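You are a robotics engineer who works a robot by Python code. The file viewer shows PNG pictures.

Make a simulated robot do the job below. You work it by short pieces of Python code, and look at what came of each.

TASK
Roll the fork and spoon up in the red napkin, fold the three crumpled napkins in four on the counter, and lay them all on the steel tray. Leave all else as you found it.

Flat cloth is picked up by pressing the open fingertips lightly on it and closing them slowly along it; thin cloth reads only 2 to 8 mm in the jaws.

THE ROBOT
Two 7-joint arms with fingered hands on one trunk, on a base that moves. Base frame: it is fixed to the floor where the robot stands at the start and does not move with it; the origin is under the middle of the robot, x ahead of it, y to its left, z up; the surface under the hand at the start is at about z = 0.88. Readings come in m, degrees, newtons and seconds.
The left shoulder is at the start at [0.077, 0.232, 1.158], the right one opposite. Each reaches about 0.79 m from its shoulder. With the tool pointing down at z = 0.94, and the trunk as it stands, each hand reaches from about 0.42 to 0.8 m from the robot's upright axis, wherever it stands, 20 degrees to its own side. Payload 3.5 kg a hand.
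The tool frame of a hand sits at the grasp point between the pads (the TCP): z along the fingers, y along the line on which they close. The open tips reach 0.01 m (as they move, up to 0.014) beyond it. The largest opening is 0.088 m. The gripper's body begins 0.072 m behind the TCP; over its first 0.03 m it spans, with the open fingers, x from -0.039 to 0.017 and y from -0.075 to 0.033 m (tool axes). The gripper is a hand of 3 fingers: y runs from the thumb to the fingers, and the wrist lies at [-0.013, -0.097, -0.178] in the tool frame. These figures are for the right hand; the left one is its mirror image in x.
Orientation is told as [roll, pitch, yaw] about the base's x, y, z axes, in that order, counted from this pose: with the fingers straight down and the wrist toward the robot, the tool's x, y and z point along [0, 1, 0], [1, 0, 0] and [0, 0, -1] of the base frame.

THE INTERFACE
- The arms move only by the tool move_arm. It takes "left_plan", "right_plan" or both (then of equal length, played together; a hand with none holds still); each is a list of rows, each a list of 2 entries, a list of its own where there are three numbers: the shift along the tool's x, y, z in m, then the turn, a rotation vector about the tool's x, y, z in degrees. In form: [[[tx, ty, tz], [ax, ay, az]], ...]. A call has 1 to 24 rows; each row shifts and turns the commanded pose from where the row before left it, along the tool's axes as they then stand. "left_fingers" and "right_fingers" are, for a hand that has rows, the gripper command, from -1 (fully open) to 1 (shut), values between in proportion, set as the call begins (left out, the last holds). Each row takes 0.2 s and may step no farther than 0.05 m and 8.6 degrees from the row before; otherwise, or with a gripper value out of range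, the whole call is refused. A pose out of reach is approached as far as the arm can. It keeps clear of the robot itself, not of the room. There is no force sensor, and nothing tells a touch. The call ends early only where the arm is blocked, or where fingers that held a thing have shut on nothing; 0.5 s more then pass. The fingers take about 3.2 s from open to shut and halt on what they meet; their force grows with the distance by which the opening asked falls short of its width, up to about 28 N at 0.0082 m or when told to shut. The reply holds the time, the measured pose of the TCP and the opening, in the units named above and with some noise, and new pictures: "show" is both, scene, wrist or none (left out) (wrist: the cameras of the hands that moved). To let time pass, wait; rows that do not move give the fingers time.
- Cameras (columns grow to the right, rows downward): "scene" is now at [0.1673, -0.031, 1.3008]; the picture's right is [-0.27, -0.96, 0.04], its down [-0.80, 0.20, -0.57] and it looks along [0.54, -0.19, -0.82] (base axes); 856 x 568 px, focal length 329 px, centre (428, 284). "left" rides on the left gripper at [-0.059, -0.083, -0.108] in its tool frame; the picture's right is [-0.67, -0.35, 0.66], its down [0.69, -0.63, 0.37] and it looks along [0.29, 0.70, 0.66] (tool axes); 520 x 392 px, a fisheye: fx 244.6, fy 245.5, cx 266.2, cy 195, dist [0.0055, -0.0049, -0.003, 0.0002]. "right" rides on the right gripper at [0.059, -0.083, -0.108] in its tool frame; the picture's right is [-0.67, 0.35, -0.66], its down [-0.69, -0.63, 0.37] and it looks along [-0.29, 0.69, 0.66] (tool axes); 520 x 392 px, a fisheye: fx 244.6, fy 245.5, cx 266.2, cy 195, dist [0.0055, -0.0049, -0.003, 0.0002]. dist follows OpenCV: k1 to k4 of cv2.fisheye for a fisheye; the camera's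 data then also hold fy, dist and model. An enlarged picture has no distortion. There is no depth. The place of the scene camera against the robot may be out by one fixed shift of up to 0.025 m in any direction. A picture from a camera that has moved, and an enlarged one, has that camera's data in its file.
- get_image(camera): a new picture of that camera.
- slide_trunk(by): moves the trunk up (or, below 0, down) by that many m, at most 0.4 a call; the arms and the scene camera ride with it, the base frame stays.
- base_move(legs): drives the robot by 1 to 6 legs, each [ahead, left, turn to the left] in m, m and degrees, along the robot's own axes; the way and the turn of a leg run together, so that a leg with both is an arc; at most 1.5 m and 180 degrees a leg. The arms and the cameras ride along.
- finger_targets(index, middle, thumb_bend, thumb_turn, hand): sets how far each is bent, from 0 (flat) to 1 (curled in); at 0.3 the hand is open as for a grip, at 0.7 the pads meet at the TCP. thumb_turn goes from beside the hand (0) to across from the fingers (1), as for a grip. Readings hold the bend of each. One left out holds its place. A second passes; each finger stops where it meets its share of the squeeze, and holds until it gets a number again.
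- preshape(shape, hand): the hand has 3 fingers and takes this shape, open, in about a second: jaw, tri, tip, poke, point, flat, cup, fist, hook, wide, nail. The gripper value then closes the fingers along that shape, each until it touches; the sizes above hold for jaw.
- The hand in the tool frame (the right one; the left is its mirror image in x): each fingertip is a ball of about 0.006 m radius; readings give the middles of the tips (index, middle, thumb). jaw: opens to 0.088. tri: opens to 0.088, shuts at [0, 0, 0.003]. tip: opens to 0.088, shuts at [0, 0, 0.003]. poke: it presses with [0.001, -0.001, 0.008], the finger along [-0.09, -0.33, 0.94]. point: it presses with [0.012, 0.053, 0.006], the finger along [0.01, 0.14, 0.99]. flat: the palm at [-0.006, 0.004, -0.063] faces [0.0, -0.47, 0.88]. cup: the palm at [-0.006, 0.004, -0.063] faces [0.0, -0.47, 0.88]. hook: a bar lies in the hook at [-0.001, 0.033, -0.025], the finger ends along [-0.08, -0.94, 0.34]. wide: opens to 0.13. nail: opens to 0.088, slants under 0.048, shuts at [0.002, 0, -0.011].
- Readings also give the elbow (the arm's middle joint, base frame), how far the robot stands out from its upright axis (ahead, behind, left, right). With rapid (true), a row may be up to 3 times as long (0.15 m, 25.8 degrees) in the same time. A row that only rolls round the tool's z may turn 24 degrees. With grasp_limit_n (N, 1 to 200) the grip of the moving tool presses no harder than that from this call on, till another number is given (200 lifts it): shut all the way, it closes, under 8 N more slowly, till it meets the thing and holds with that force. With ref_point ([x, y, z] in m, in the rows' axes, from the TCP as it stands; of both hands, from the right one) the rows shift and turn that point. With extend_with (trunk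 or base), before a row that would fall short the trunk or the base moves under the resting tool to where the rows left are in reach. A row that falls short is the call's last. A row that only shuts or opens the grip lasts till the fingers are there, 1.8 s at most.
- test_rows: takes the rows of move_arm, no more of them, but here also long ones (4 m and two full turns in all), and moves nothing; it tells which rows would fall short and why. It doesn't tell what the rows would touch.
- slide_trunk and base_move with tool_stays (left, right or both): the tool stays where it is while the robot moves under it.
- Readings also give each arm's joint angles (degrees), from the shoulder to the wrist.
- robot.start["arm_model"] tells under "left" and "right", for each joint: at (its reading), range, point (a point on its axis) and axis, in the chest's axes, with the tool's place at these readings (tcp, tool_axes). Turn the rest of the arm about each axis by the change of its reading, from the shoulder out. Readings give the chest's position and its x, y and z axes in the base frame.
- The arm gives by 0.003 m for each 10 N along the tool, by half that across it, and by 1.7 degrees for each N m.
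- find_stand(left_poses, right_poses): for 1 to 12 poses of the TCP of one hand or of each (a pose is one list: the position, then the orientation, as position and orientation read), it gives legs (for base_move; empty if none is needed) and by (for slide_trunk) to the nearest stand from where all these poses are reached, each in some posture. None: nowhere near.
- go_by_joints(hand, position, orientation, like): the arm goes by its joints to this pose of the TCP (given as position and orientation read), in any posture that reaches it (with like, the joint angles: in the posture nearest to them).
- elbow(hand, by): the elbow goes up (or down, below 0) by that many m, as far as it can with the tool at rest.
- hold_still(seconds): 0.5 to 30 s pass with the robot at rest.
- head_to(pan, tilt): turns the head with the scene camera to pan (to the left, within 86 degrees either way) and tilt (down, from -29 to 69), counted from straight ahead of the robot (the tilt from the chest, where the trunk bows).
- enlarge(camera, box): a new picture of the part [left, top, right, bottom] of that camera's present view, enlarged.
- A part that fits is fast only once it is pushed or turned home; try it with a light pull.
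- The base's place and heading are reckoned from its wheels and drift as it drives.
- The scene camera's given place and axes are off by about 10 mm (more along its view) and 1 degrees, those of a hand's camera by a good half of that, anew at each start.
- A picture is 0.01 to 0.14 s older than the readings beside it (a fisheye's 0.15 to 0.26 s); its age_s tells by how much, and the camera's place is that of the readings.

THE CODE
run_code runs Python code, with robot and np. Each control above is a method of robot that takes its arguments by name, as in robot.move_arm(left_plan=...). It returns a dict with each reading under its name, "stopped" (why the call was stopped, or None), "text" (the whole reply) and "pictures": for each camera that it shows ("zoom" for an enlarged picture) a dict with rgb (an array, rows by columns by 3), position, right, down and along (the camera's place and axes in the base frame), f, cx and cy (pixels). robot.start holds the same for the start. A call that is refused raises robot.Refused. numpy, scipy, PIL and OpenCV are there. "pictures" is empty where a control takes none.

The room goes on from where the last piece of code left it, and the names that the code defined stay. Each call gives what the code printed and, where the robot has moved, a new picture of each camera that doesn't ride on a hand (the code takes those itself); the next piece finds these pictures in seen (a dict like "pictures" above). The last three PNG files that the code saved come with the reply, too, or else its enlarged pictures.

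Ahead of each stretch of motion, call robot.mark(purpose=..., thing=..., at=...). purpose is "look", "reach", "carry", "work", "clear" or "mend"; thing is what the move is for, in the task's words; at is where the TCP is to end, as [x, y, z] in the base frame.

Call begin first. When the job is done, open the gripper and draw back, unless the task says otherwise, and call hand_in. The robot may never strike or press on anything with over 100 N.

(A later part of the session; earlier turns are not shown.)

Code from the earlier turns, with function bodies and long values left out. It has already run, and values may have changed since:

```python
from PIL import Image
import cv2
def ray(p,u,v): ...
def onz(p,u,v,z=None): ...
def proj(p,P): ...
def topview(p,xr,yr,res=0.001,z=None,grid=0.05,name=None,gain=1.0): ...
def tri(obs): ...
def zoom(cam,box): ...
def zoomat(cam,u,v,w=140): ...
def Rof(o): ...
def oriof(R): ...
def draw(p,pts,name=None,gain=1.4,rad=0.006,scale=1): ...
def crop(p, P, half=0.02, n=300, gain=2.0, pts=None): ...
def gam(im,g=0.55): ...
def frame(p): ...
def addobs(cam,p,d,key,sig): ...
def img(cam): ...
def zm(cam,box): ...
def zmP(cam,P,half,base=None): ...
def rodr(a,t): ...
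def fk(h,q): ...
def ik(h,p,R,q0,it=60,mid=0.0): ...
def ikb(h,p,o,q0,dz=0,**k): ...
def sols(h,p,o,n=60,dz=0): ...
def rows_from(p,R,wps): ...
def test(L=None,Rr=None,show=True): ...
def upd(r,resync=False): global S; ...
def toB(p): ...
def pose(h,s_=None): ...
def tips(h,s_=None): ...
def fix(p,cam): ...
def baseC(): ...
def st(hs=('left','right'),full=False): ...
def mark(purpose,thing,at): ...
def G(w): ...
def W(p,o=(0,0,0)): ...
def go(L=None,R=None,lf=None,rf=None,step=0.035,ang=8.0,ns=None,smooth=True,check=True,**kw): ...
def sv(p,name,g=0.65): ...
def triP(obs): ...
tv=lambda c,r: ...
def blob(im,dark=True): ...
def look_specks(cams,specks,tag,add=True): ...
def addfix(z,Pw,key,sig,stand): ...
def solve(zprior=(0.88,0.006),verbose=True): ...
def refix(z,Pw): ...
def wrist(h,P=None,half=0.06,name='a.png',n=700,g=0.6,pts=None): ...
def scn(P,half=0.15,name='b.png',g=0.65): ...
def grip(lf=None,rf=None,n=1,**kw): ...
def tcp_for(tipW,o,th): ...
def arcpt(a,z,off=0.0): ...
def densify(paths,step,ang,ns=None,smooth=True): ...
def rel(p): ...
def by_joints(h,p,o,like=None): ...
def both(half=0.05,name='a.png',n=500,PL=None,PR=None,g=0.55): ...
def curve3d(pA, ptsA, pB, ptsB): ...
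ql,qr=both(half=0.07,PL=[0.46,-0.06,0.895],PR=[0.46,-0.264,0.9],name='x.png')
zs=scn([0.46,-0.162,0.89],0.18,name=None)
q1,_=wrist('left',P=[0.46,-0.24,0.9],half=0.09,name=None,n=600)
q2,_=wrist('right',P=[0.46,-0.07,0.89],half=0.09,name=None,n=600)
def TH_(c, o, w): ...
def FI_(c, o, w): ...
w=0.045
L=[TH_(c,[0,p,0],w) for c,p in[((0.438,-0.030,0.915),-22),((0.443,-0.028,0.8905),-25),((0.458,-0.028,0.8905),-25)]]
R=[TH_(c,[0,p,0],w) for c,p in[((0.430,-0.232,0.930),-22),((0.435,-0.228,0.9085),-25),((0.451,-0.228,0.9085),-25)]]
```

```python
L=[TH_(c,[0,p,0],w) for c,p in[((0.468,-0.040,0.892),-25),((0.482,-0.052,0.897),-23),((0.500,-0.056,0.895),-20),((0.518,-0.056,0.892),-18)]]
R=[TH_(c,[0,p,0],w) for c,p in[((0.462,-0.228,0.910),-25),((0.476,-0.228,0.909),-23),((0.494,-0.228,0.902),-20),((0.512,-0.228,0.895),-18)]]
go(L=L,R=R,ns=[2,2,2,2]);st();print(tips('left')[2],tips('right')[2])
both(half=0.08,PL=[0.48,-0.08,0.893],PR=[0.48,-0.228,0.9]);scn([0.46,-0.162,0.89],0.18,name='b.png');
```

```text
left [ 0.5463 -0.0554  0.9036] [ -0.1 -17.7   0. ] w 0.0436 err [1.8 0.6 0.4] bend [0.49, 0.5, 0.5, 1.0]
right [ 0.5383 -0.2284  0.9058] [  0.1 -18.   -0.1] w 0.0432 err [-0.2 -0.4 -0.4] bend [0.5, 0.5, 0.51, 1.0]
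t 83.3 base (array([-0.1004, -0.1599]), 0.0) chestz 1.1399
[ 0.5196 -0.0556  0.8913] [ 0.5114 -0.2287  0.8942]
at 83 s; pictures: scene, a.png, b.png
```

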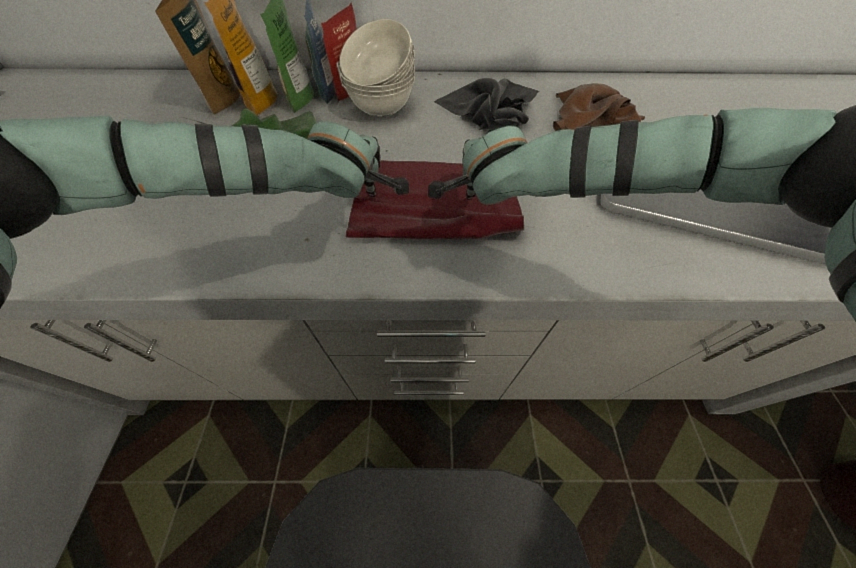

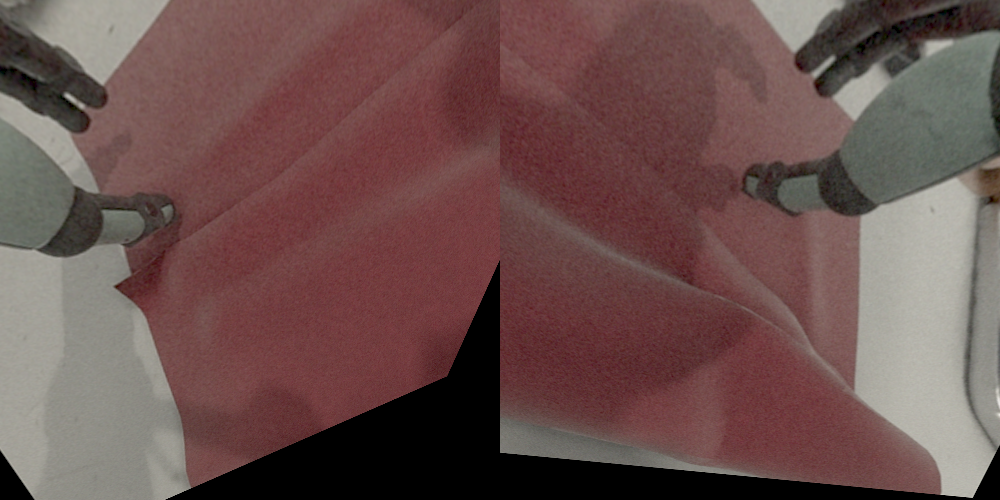

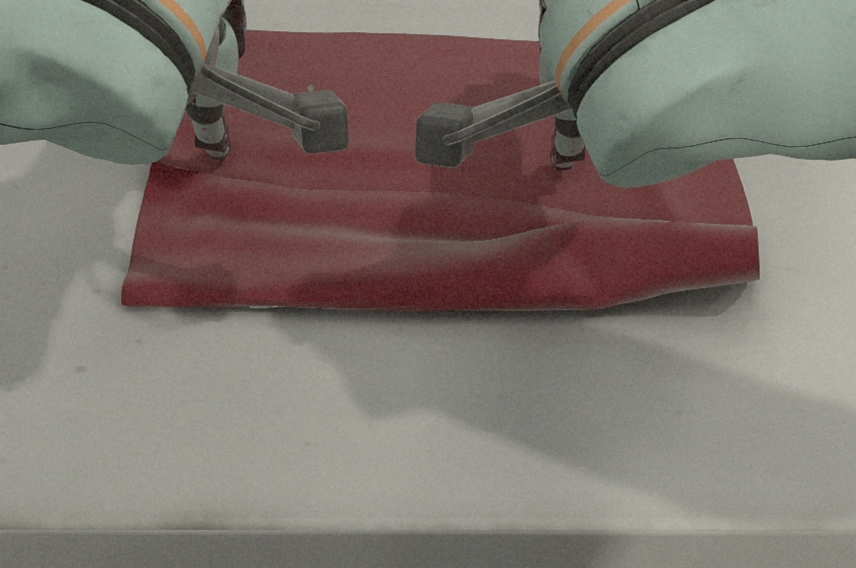

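```python
mark('reach','red napkin with fork and spoon',[0.433,-0.12,0.905])
w=0.045
oL,oR=[-15,-38,0],[15,-38,0]
L=[TH_((0.505,-0.065,0.922),[-4,-22,0],w),TH_((0.425,-0.11,0.922),[-14,-35,0],w),TH_((0.406,-0.120,0.902),oL,w),TH_((0.408,-0.120,0.8895),oL,w)]
R=[TH_((0.500,-0.230,0.928),[4,-22,0],w),TH_((0.422,-0.232,0.930),[14,-35,0],w),TH_((0.406,-0.232,0.904),oR,w),TH_((0.408,-0.232,0.8895),oR,w)]
go(L=L,R=R,ns=[2,3,2,2]);st(full=True);print(tips('left'),tips('right'))
both(half=0.06,PL=[0.435,-0.12,0.895],PR=[0.44,-0.232,0.9]);scn([0.44,-0.162,0.89],0.18,name='b.png');
```

```text
left [ 0.4303 -0.1187  0.9094] [-15.2 -37.9   0.1] w 0.0436 err [1.2 0.6 0.3] bend [0.49, 0.5, 0.5, 1.0] q [71.2, 45.8, -84.7, 119.3, 13.5, -91.2, 139.2] el [0.23 0.22 1.06]
right [ 0.429  -0.2324  0.9092] [ 15.1 -37.9  -0.2] w 0.0432 err [-0.1  0.2  0.1] bend [0.5, 0.5, 0.51, 1.0] q [74.9, 52.1, -90.7, 122.2, 11.9, -88.7, 144.1] el [ 0.22 -0.56  1.09]
t 86.2 base (array([-0.1004, -0.1599]), 0.0) chestz 1.1403
[[ 0.454  -0.1247  0.9243]
 [ 0.4562 -0.1106  0.9221]
 [ 0.4094 -0.1199  0.8888]] [[ 0.452  -0.2275  0.9248]
 [ 0.4541 -0.2403  0.9222]
 [ 0.4077 -0.2319  0.8892]]
at 86 s; pictures: scene, a.png, b.png
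```

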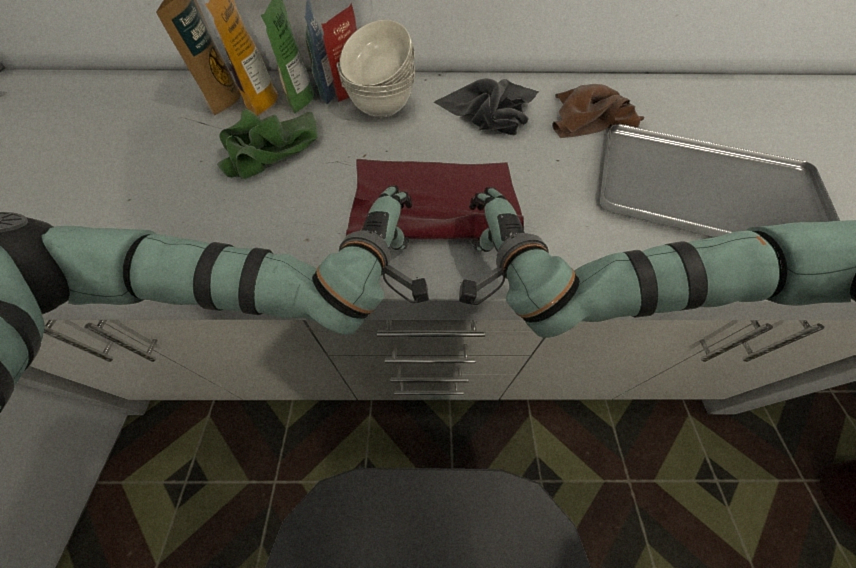

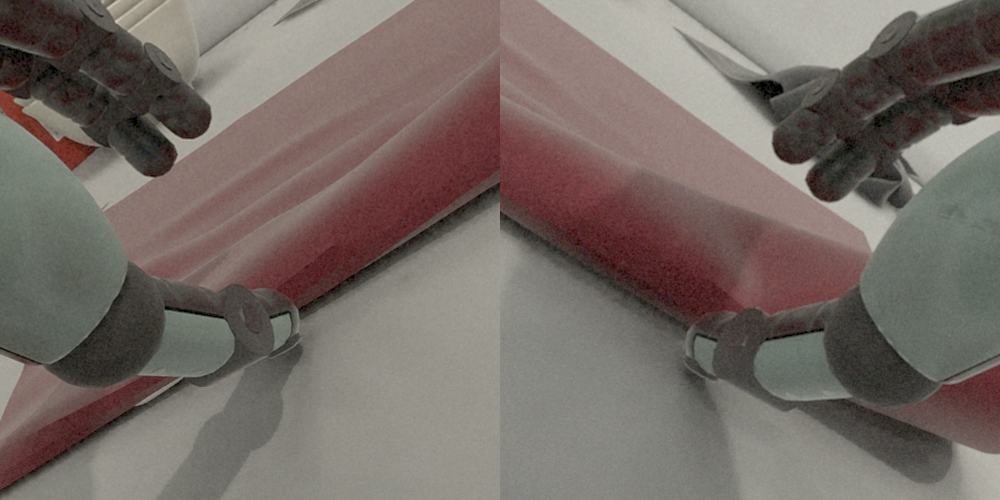

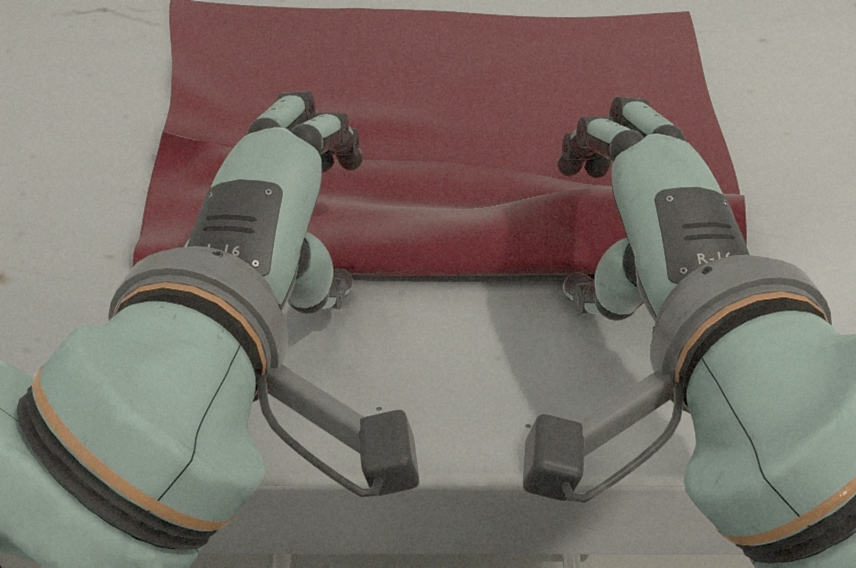

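```python
oL=[-15,-22,0]
go(L=[TH_((0.418,-0.120,0.8888),oL,0.018)],R=[TH_((0.422,-0.232,0.889),oR,0.020)],lf=G(0.018),rf=G(0.020),ns=[6],grasp_limit_n=9);st();print(tips('left'),tips('right'))
both(half=0.05,PL=[0.435,-0.12,0.895],PR=[0.44,-0.232,0.9]);scn([0.44,-0.162,0.89],0.18,name='b.png');
```

```text
left [ 0.4319 -0.1196  0.8979] [-15.1 -21.7   0.1] w 0.0188 err [ 0.7 -0.2  1.2] bend [0.62, 0.62, 0.62, 1.0]
right [ 0.4328 -0.2327  0.9001] [ 15.1 -37.9  -0.2] w 0.0164 err [-0.5 -0.1 -0.8] bend [0.68, 0.65, 0.64, 1.0]
t 87.9 base (array([-0.1004, -0.1599]), 0.0) chestz 1.1403
[[ 0.4469 -0.1255  0.902 ]
 [ 0.4482 -0.1109  0.8982]
 [ 0.4183 -0.1206  0.8903]] [[ 0.4409 -0.2279  0.9058]
 [ 0.4444 -0.2412  0.9043]
 [ 0.4262 -0.2318  0.8941]]
at 88 s; pictures: scene, a.png, b.png
```

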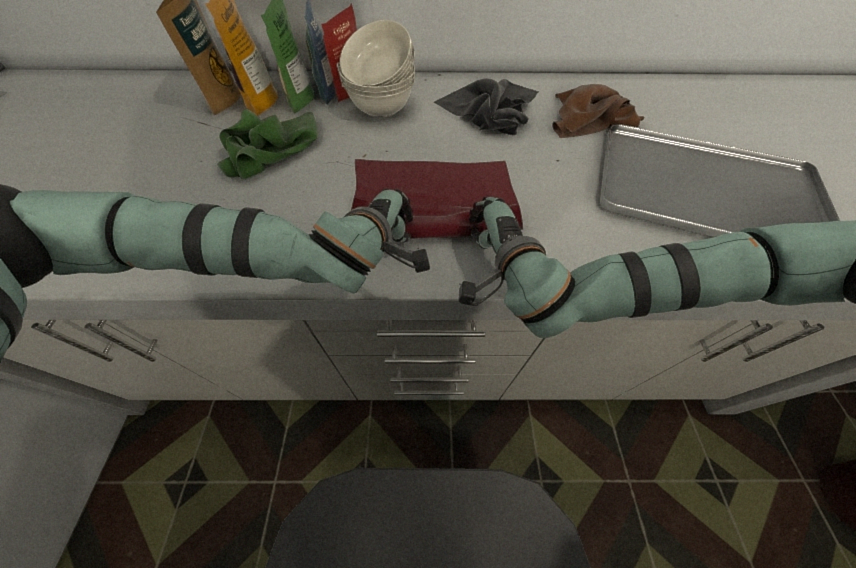

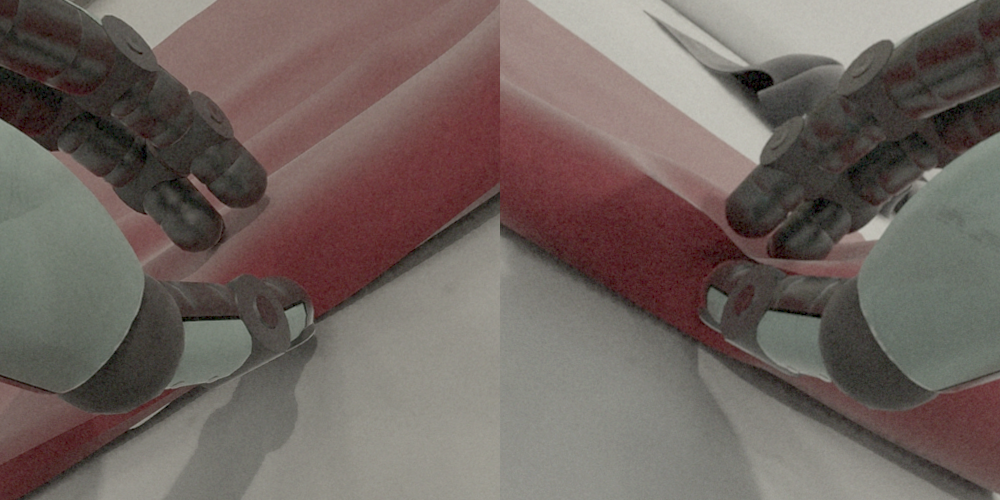

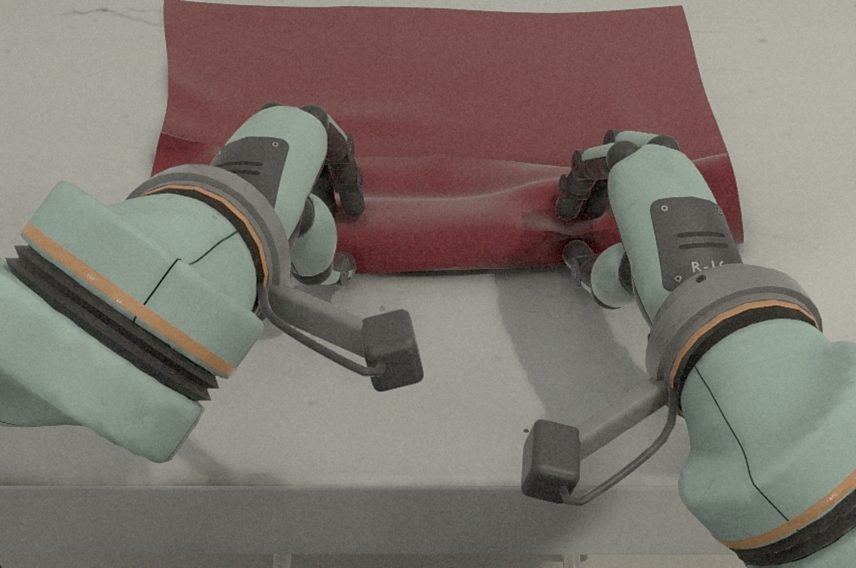

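```python
oL=[-15,-10,0]
go(L=[W([0.437,-0.1195,0.8945],oL),W([0.438,-0.1195,0.8935],oL)],R=[W([0.4345,-0.2326,0.899],oR)]*2,lf=1,rf=1,ns=[2,5],grasp_limit_n=9);st();print(tips('left'),tips('right'))
both(half=0.05,PL=[0.435,-0.12,0.895],PR=[0.44,-0.232,0.9]);scn([0.44,-0.162,0.89],0.18,name='b.png');
both(half=0.06,PR=[0.435,-0.12,0.895],PL=[0.44,-0.232,0.9],name='c.png');
```

```text
left [ 0.4394 -0.1192  0.8983] [-15.2  -9.9   0.1] w 0.0 err [1.4 0.3 4.8] bend [0.68, 0.71, 0.7, 1.0]
right [ 0.434  -0.2327  0.8994] [ 15.1 -38.   -0.2] w 0.008 err [-0.5 -0.1  0.4] bend [0.7, 0.69, 0.67, 1.0]
t 90.6 base (array([-0.1004, -0.1599]), 0.0) chestz 1.1391
[[ 0.4437 -0.1242  0.8962]
 [ 0.4424 -0.1102  0.8927]
 [ 0.4339 -0.1202  0.8938]] [[ 0.4402 -0.2267  0.9035]
 [ 0.4423 -0.2412  0.9009]
 [ 0.4297 -0.2315  0.895 ]]
at 91 s; pictures: scene, a.png, b.png, c.png
```

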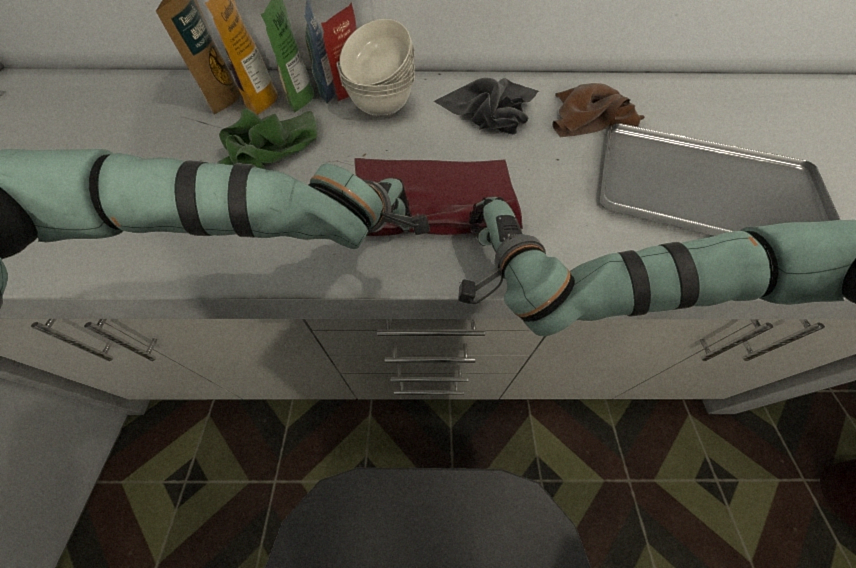

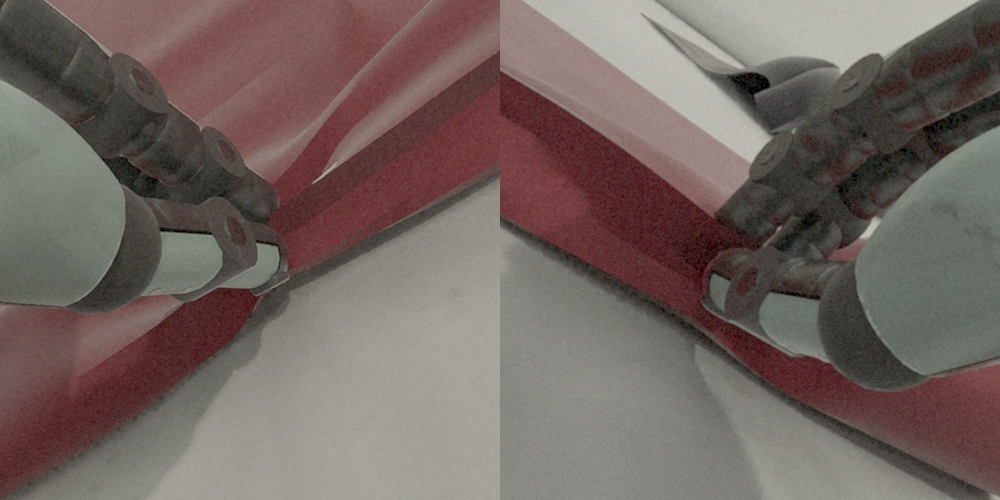

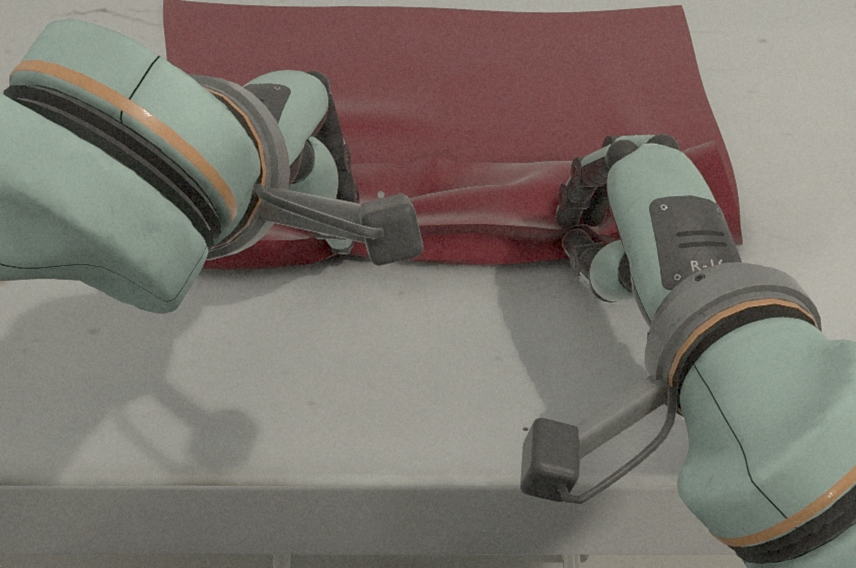

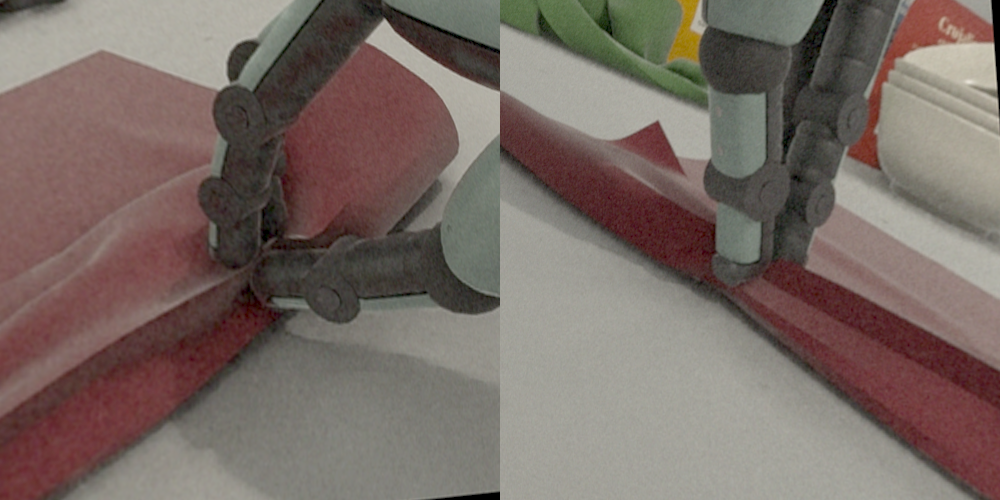

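```python
mark('work','red napkin with fork and spoon',[0.45,-0.12,0.91])
go(L=[W([0.432,-0.1195,0.909],[-15,-5,0])],R=[W([0.430,-0.2326,0.912],[15,-25,0])],ns=[3]);st();print(tips('left'),tips('right'))
both(half=0.06,PL=[0.435,-0.12,0.895],PR=[0.44,-0.232,0.9]);scn([0.44,-0.162,0.89],0.18,name='b.png');
both(half=0.06,PR=[0.435,-0.12,0.895],PL=[0.44,-0.232,0.9],name='c.png');
```

```text
left [ 0.4337 -0.1193  0.9099] [-15.2  -4.8   0. ] w 0.0 err [1.7 0.2 0.9] bend [0.68, 0.71, 0.7, 1.0]
right [ 0.4298 -0.2325  0.9115] [ 15.2 -25.    0.2] w 0.0046 err [-0.2  0.1 -0.5] bend [0.7, 0.7, 0.68, 1.0]
t 91.8 base (array([-0.1004, -0.1599]), 0.0) chestz 1.1393
[[ 0.4377 -0.1244  0.9075]
 [ 0.4351 -0.1111  0.903 ]
 [ 0.4283 -0.1192  0.9054]] [[ 0.4362 -0.2285  0.9122]
 [ 0.4372 -0.2413  0.9099]
 [ 0.4255 -0.2324  0.9088]]
at 92 s; pictures: scene, a.png, b.png, c.png
```

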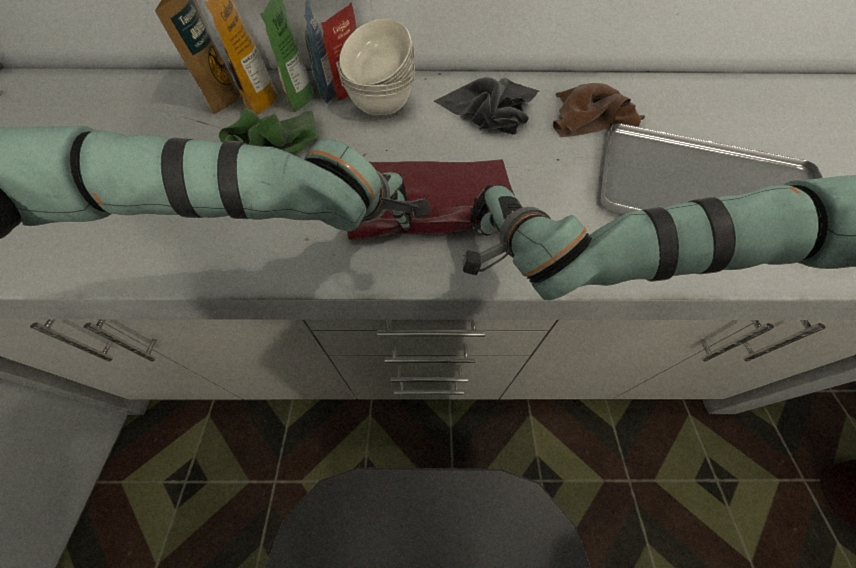

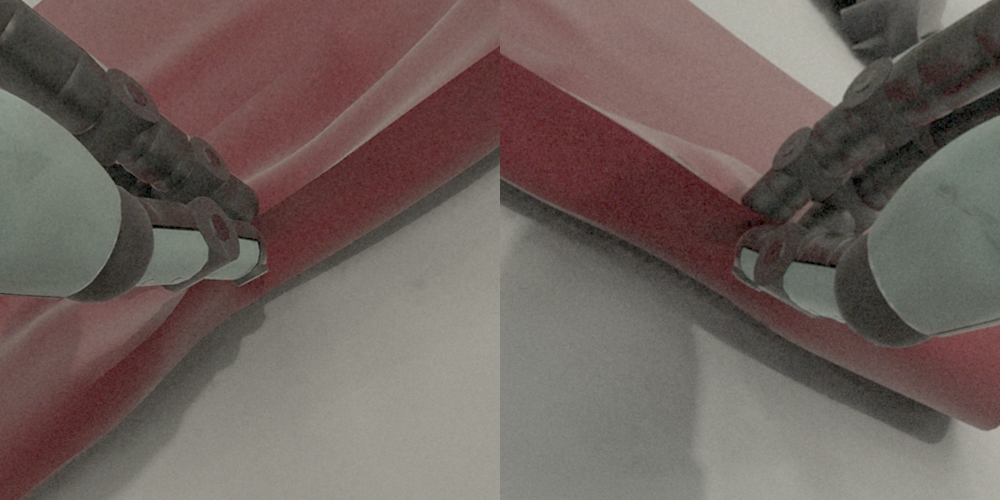

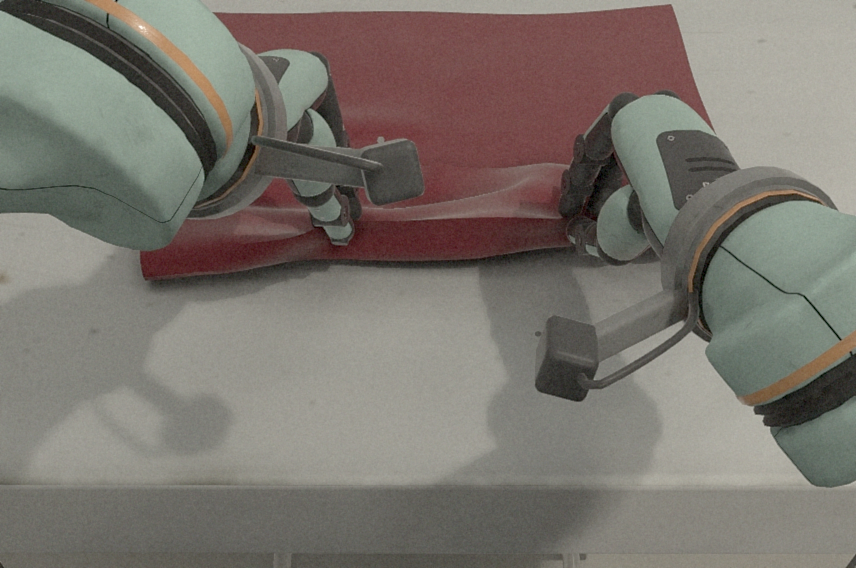

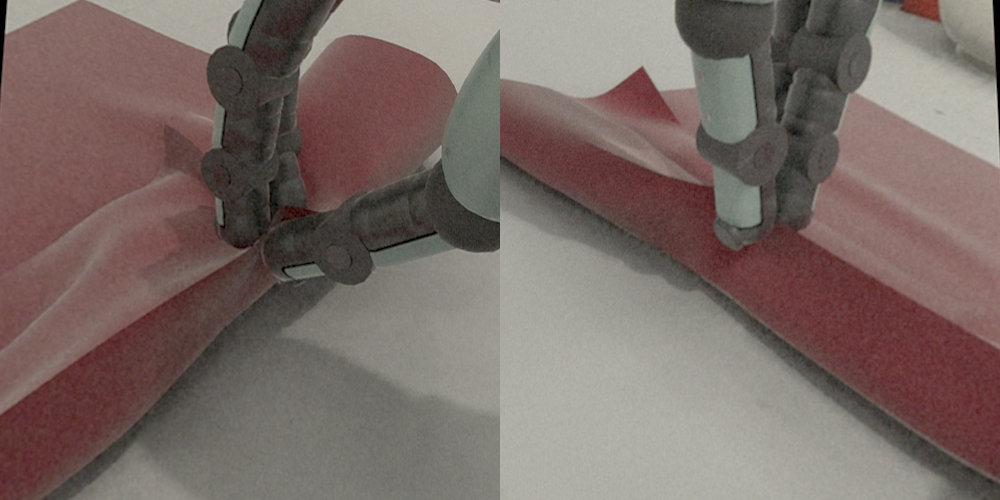

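```python
go(L=[W([0.432,-0.1195,0.922],[-15,10,0])],R=[W([0.432,-0.2326,0.926],[15,0,0])],ns=[4]);st();print(tips('left'),tips('right'))
both(half=0.07,PL=[0.44,-0.10,0.9],PR=[0.44,-0.24,0.9],n=600);scn([0.44,-0.162,0.89],0.18,name='b.png');
both(half=0.07,PR=[0.44,-0.11,0.9],PL=[0.445,-0.232,0.9],name='c.png',n=600);
```

```text
left [ 0.4336 -0.1193  0.9229] [-15.1  10.3  -0. ] w 0.0 err [1.6 0.2 0.9] bend [0.68, 0.71, 0.7, 1.0]
right [ 0.4314 -0.2327  0.9258] [14.9  0.2 -0.1] w 0.0034 err [-0.6 -0.1 -0.2] bend [0.7, 0.7, 0.72, 1.0]
t 93.8 base (array([-0.1004, -0.1599]), 0.0) chestz 1.1392
[[ 0.4368 -0.1244  0.9195]
 [ 0.4331 -0.1111  0.9159]
 [ 0.4272 -0.1193  0.9199]] [[ 0.4374 -0.2276  0.9248]
 [ 0.4373 -0.2416  0.9218]
 [ 0.4261 -0.2321  0.9239]]
at 94 s; pictures: scene, a.png, b.png, c.png
```

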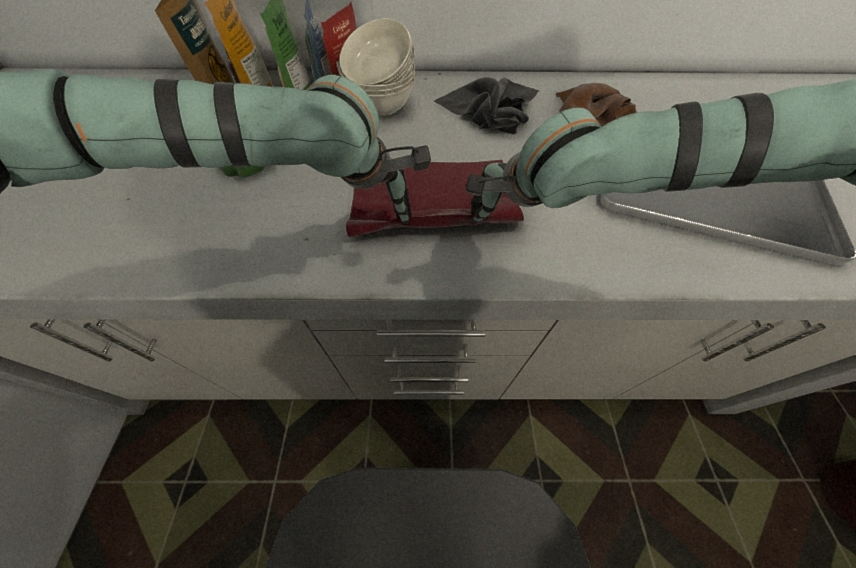

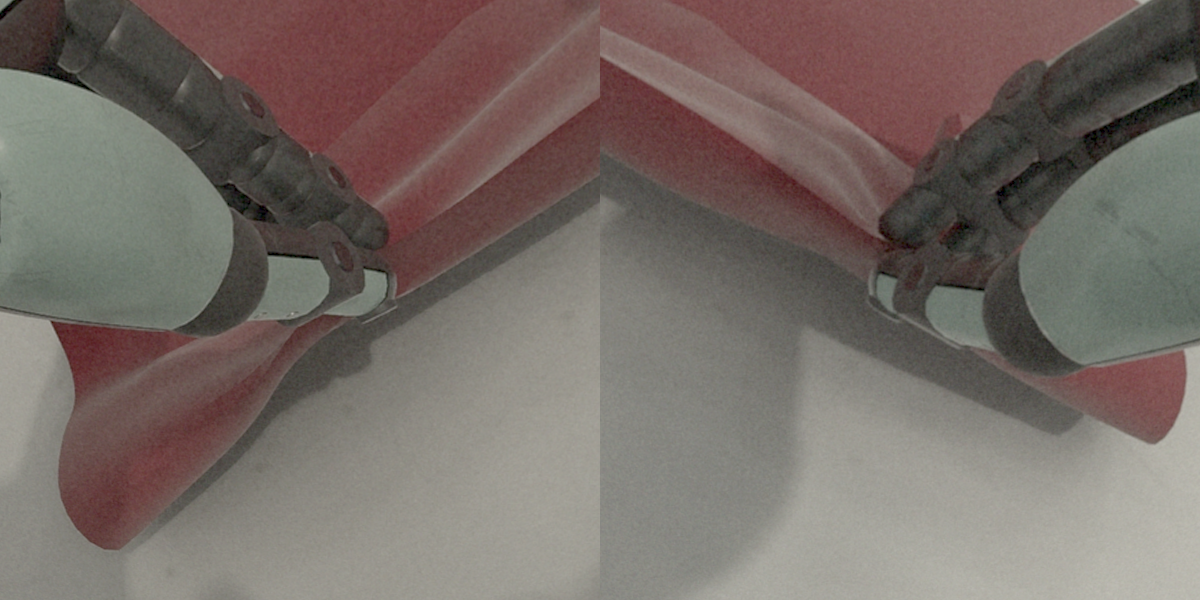

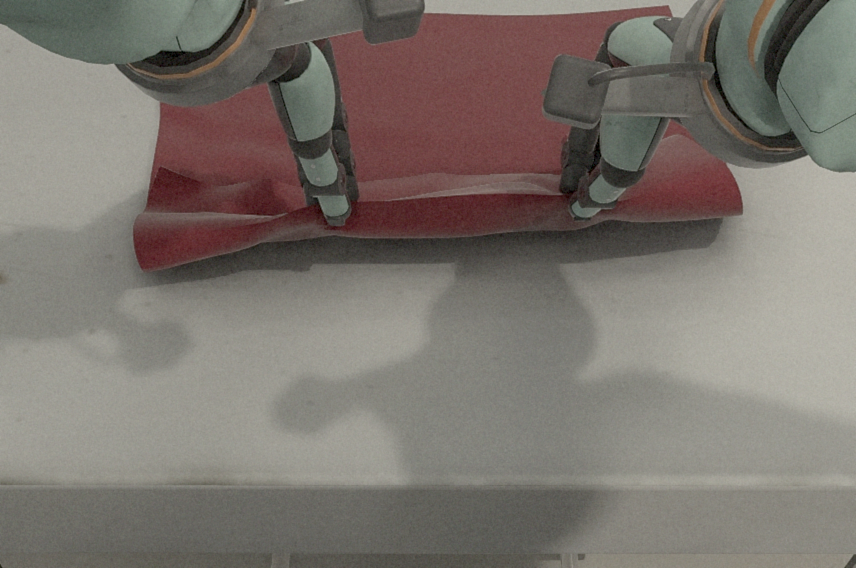

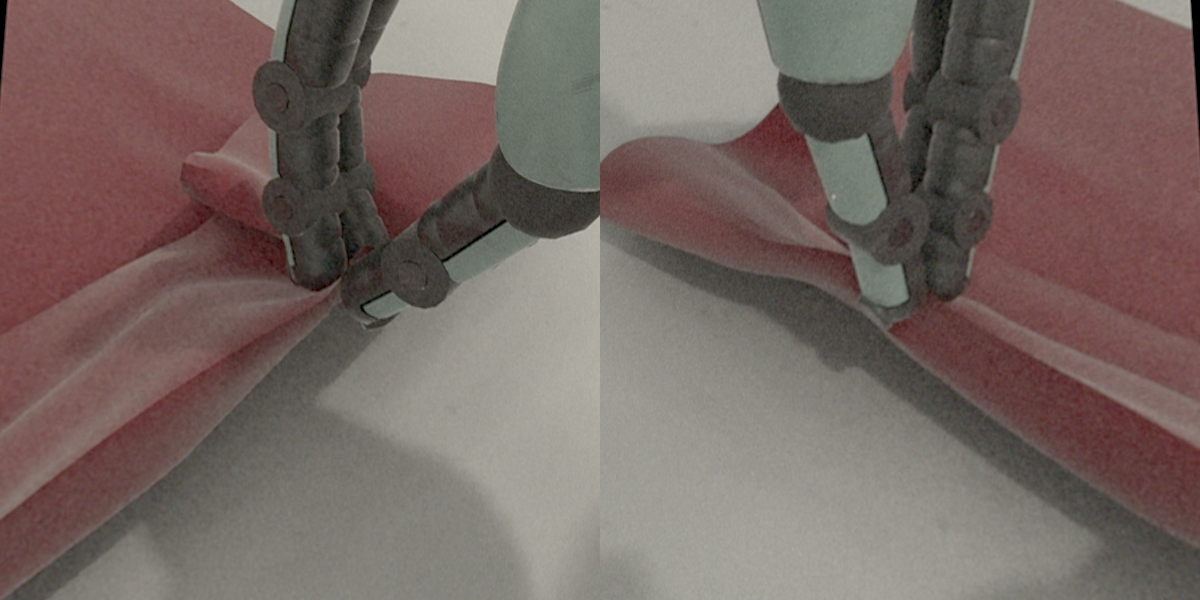

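```python
qlA,qrA=both(half=0.07,PL=[0.44,-0.10,0.9],PR=[0.44,-0.24,0.9],n=600,name='x.png')
qlC,qrC=both(half=0.07,PR=[0.44,-0.11,0.9],PL=[0.445,-0.232,0.9],name='x.png',n=600)
zs=scn([0.44,-0.162,0.89],0.18,name=None)
print('bump',tri([(qlC,190,158),(qrA,355,116)]))
def enh(im,lo=1,hi=99):
    g=im.astype(float);m=(g[...,0]>1.35*g[...,1]);y=cv2.GaussianBlur(g.mean(2),(0,0),1.2)
    a,b=np.percentile(y[m],[lo,hi]) if m.sum()>100 else (0,255)
    return np.repeat((np.clip((y-a)/(b-a)*0.85+0.08,0,1)*255).astype(np.uint8)[...,None],3,2)
q1,_=wrist('left',P=[0.455,-0.19,0.9],half=0.075,name=None,n=700);q2,_=wrist('right',P=[0.455,-0.15,0.9],half=0.075,name=None,n=700)
Image.fromarray(np.hstack([enh(q1['rgb']),enh(q2['rgb'])])).save('a.png')
z=zm('scene',[335,180,435,246]);sv(z,'b.png',0.5);z=zm('scene',[430,180,530,246]);sv(z,'c.png',0.5)
```

```text
bump (array([ 0.4827, -0.2284,  0.9166]), array([0.0005, 0.0005]))
at 94 s; pictures: a.png, b.png, c.png
```

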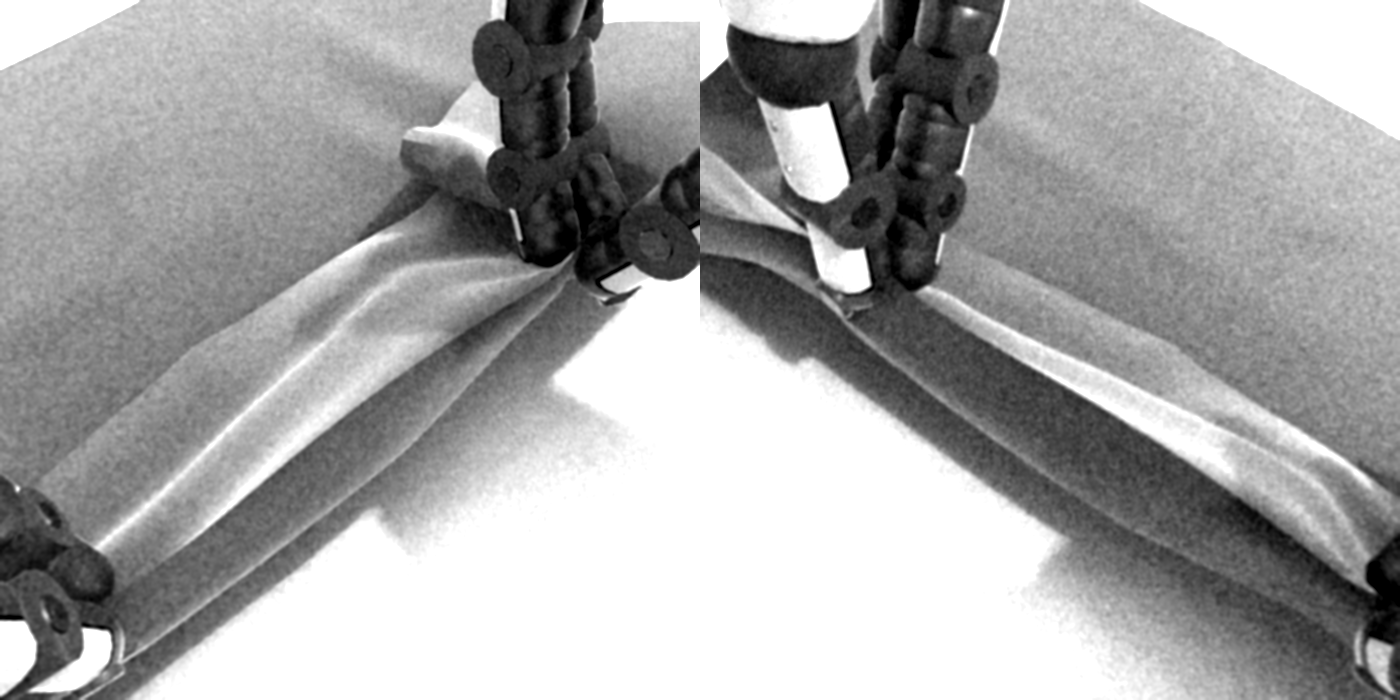

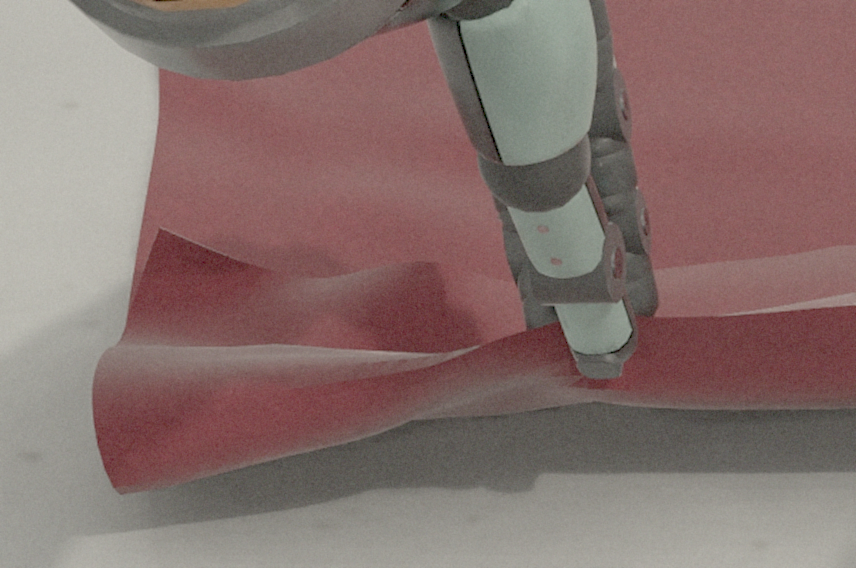

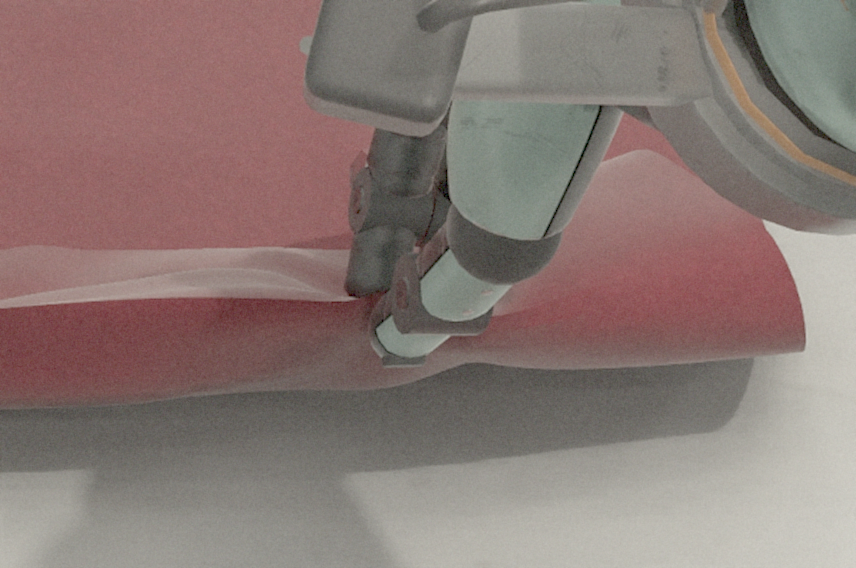

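```python
print(tri([(q1,190,352),(q2,480,352)]))
print('edge');print(curve3d(q1,[(40,480),(130,405),(260,305),(340,250),(400,222)],q2,[(230,235),(260,250),(350,295),(480,352),(560,415),(640,465),(695,510)]))
print('crease');print(curve3d(q1,[(120,530),(200,445),(290,365),(385,275)],q2,[(220,290),(350,350),(520,420),(600,465),(640,510)]))
print('ridge');print(curve3d(q1,[(160,560),(260,470),(400,350),(500,295)],q2,[(215,288),(350,370),(500,470),(665,580)]))
print('low');print(curve3d(q1,[(125,655),(260,555),(400,450),(500,345)],q2,[(150,320),(290,440),(450,540),(650,635)]))
ps=img('scene');topview(zm('scene',[320,150,545,260]),(0.38,0.68),(-0.35,0.03),0.0004,name='a.png',gain=1.5,z=0.882);
```

```text
(array([ 0.4971, -0.1658,  0.8727]), array([0.0018, 0.0018]))
edge
[[ 0.4849 -0.1186  0.8766  0.    ]
 [ 0.4846 -0.1452  0.883   0.0002]
 [ 0.4904 -0.1852  0.8808  0.    ]
 [ 0.495  -0.2129  0.8756  0.    ]
 [ 0.4891 -0.2289  0.8803  0.    ]]
crease
[[ 0.4494 -0.1313  0.9017  0.    ]
 [ 0.4566 -0.1529  0.899   0.    ]
 [ 0.4555 -0.1763  0.9081  0.    ]
 [ 0.4615 -0.2048  0.9073  0.    ]]
ridge
[[ 0.4274 -0.1374  0.9295  0.    ]
 [ 0.4321 -0.1579  0.9255  0.    ]
 [ 0.4407 -0.1932  0.9154  0.    ]
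 [ 0.4329 -0.2105  0.9268  0.    ]]
low
[[ 0.4253 -0.1229  0.9102  0.    ]
 [ 0.4302 -0.1504  0.8976  0.    ]
 [ 0.4282 -0.183   0.905   0.    ]
 [ 0.4339 -0.2132  0.9051  0.    ]]
at 94 s; pictures: a.png
```

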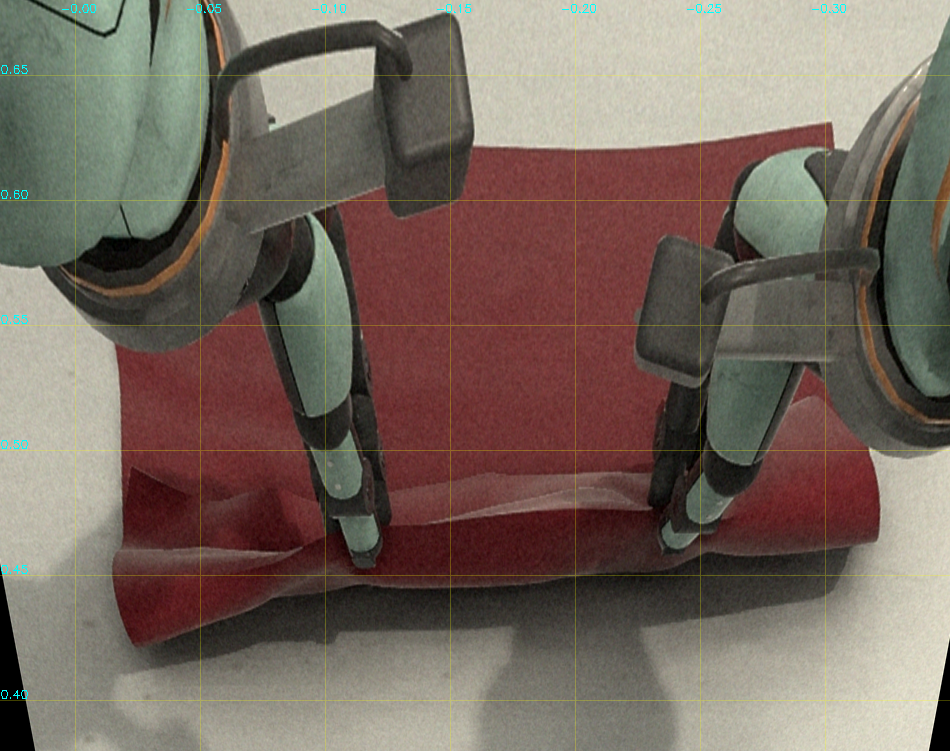

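```python
st()
mark('mend','red napkin',[0.446,-0.12,0.905])
go(L=[W([0.444,-0.1195,0.913],[-15,5,0]),W([0.446,-0.1195,0.904],[-15,0,0])],R=[W([0.440,-0.2326,0.919],[15,0,0]),W([0.441,-0.2326,0.911],[15,0,0])],ns=[2,2])
mark('reach','red napkin, far edge',[0.60,-0.06,0.89])
go(L=[W([0.452,-0.1195,0.905],[-15,0,0]),W([0.47,-0.11,0.945],[-11,0,0]),W([0.57,-0.065,0.945],[0,0,0])],R=[W([0.447,-0.2326,0.913],[15,0,0]),W([0.47,-0.24,0.95],[11,0,0]),W([0.57,-0.262,0.945],[0,0,0])],lf=G(0.032),rf=G(0.032),ns=[6,2,4]);st()
z=zm('scene',[320,140,545,260]);sv(z,'b.png',0.55)
pl,pr=img('left'),img('right')
ims=[topview(p_,(0.53,0.66),(-0.34,0.02),0.0003,gain=1.5,z=0.8825,grid=0.02) for p_ in(pl,pr,z)]
Image.fromarray(np.vstack(ims)).save('a.png')
```

```text
left [ 0.4336 -0.1193  0.9229] [-15.1  10.3  -0. ] w 0.0 err [1.6 0.2 0.9] bend [0.68, 0.71, 0.7, 1.0]
right [ 0.4314 -0.2327  0.9258] [14.9  0.2 -0.1] w 0.0034 err [-0.6 -0.1 -0.2] bend [0.7, 0.7, 0.72, 1.0]
t 93.8 base (array([-0.1004, -0.1599]), 0.0) chestz 1.1392
left [ 0.5725 -0.0646  0.944 ] [-0.1  0.3 -0.1] w 0.03 err [ 2.5  0.4 -1. ] bend [0.55, 0.56, 0.57, 1.0]
right [ 0.5707 -0.2616  0.9432] [-0.   0.3  0.1] w 0.0298 err [ 0.7  0.4 -1.8] bend [0.55, 0.56, 0.56, 1.0]
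t 99.6 base (array([-0.1004, -0.1599]), 0.0) chestz 1.1384
at 100 s; pictures: scene, b.png, a.png
```

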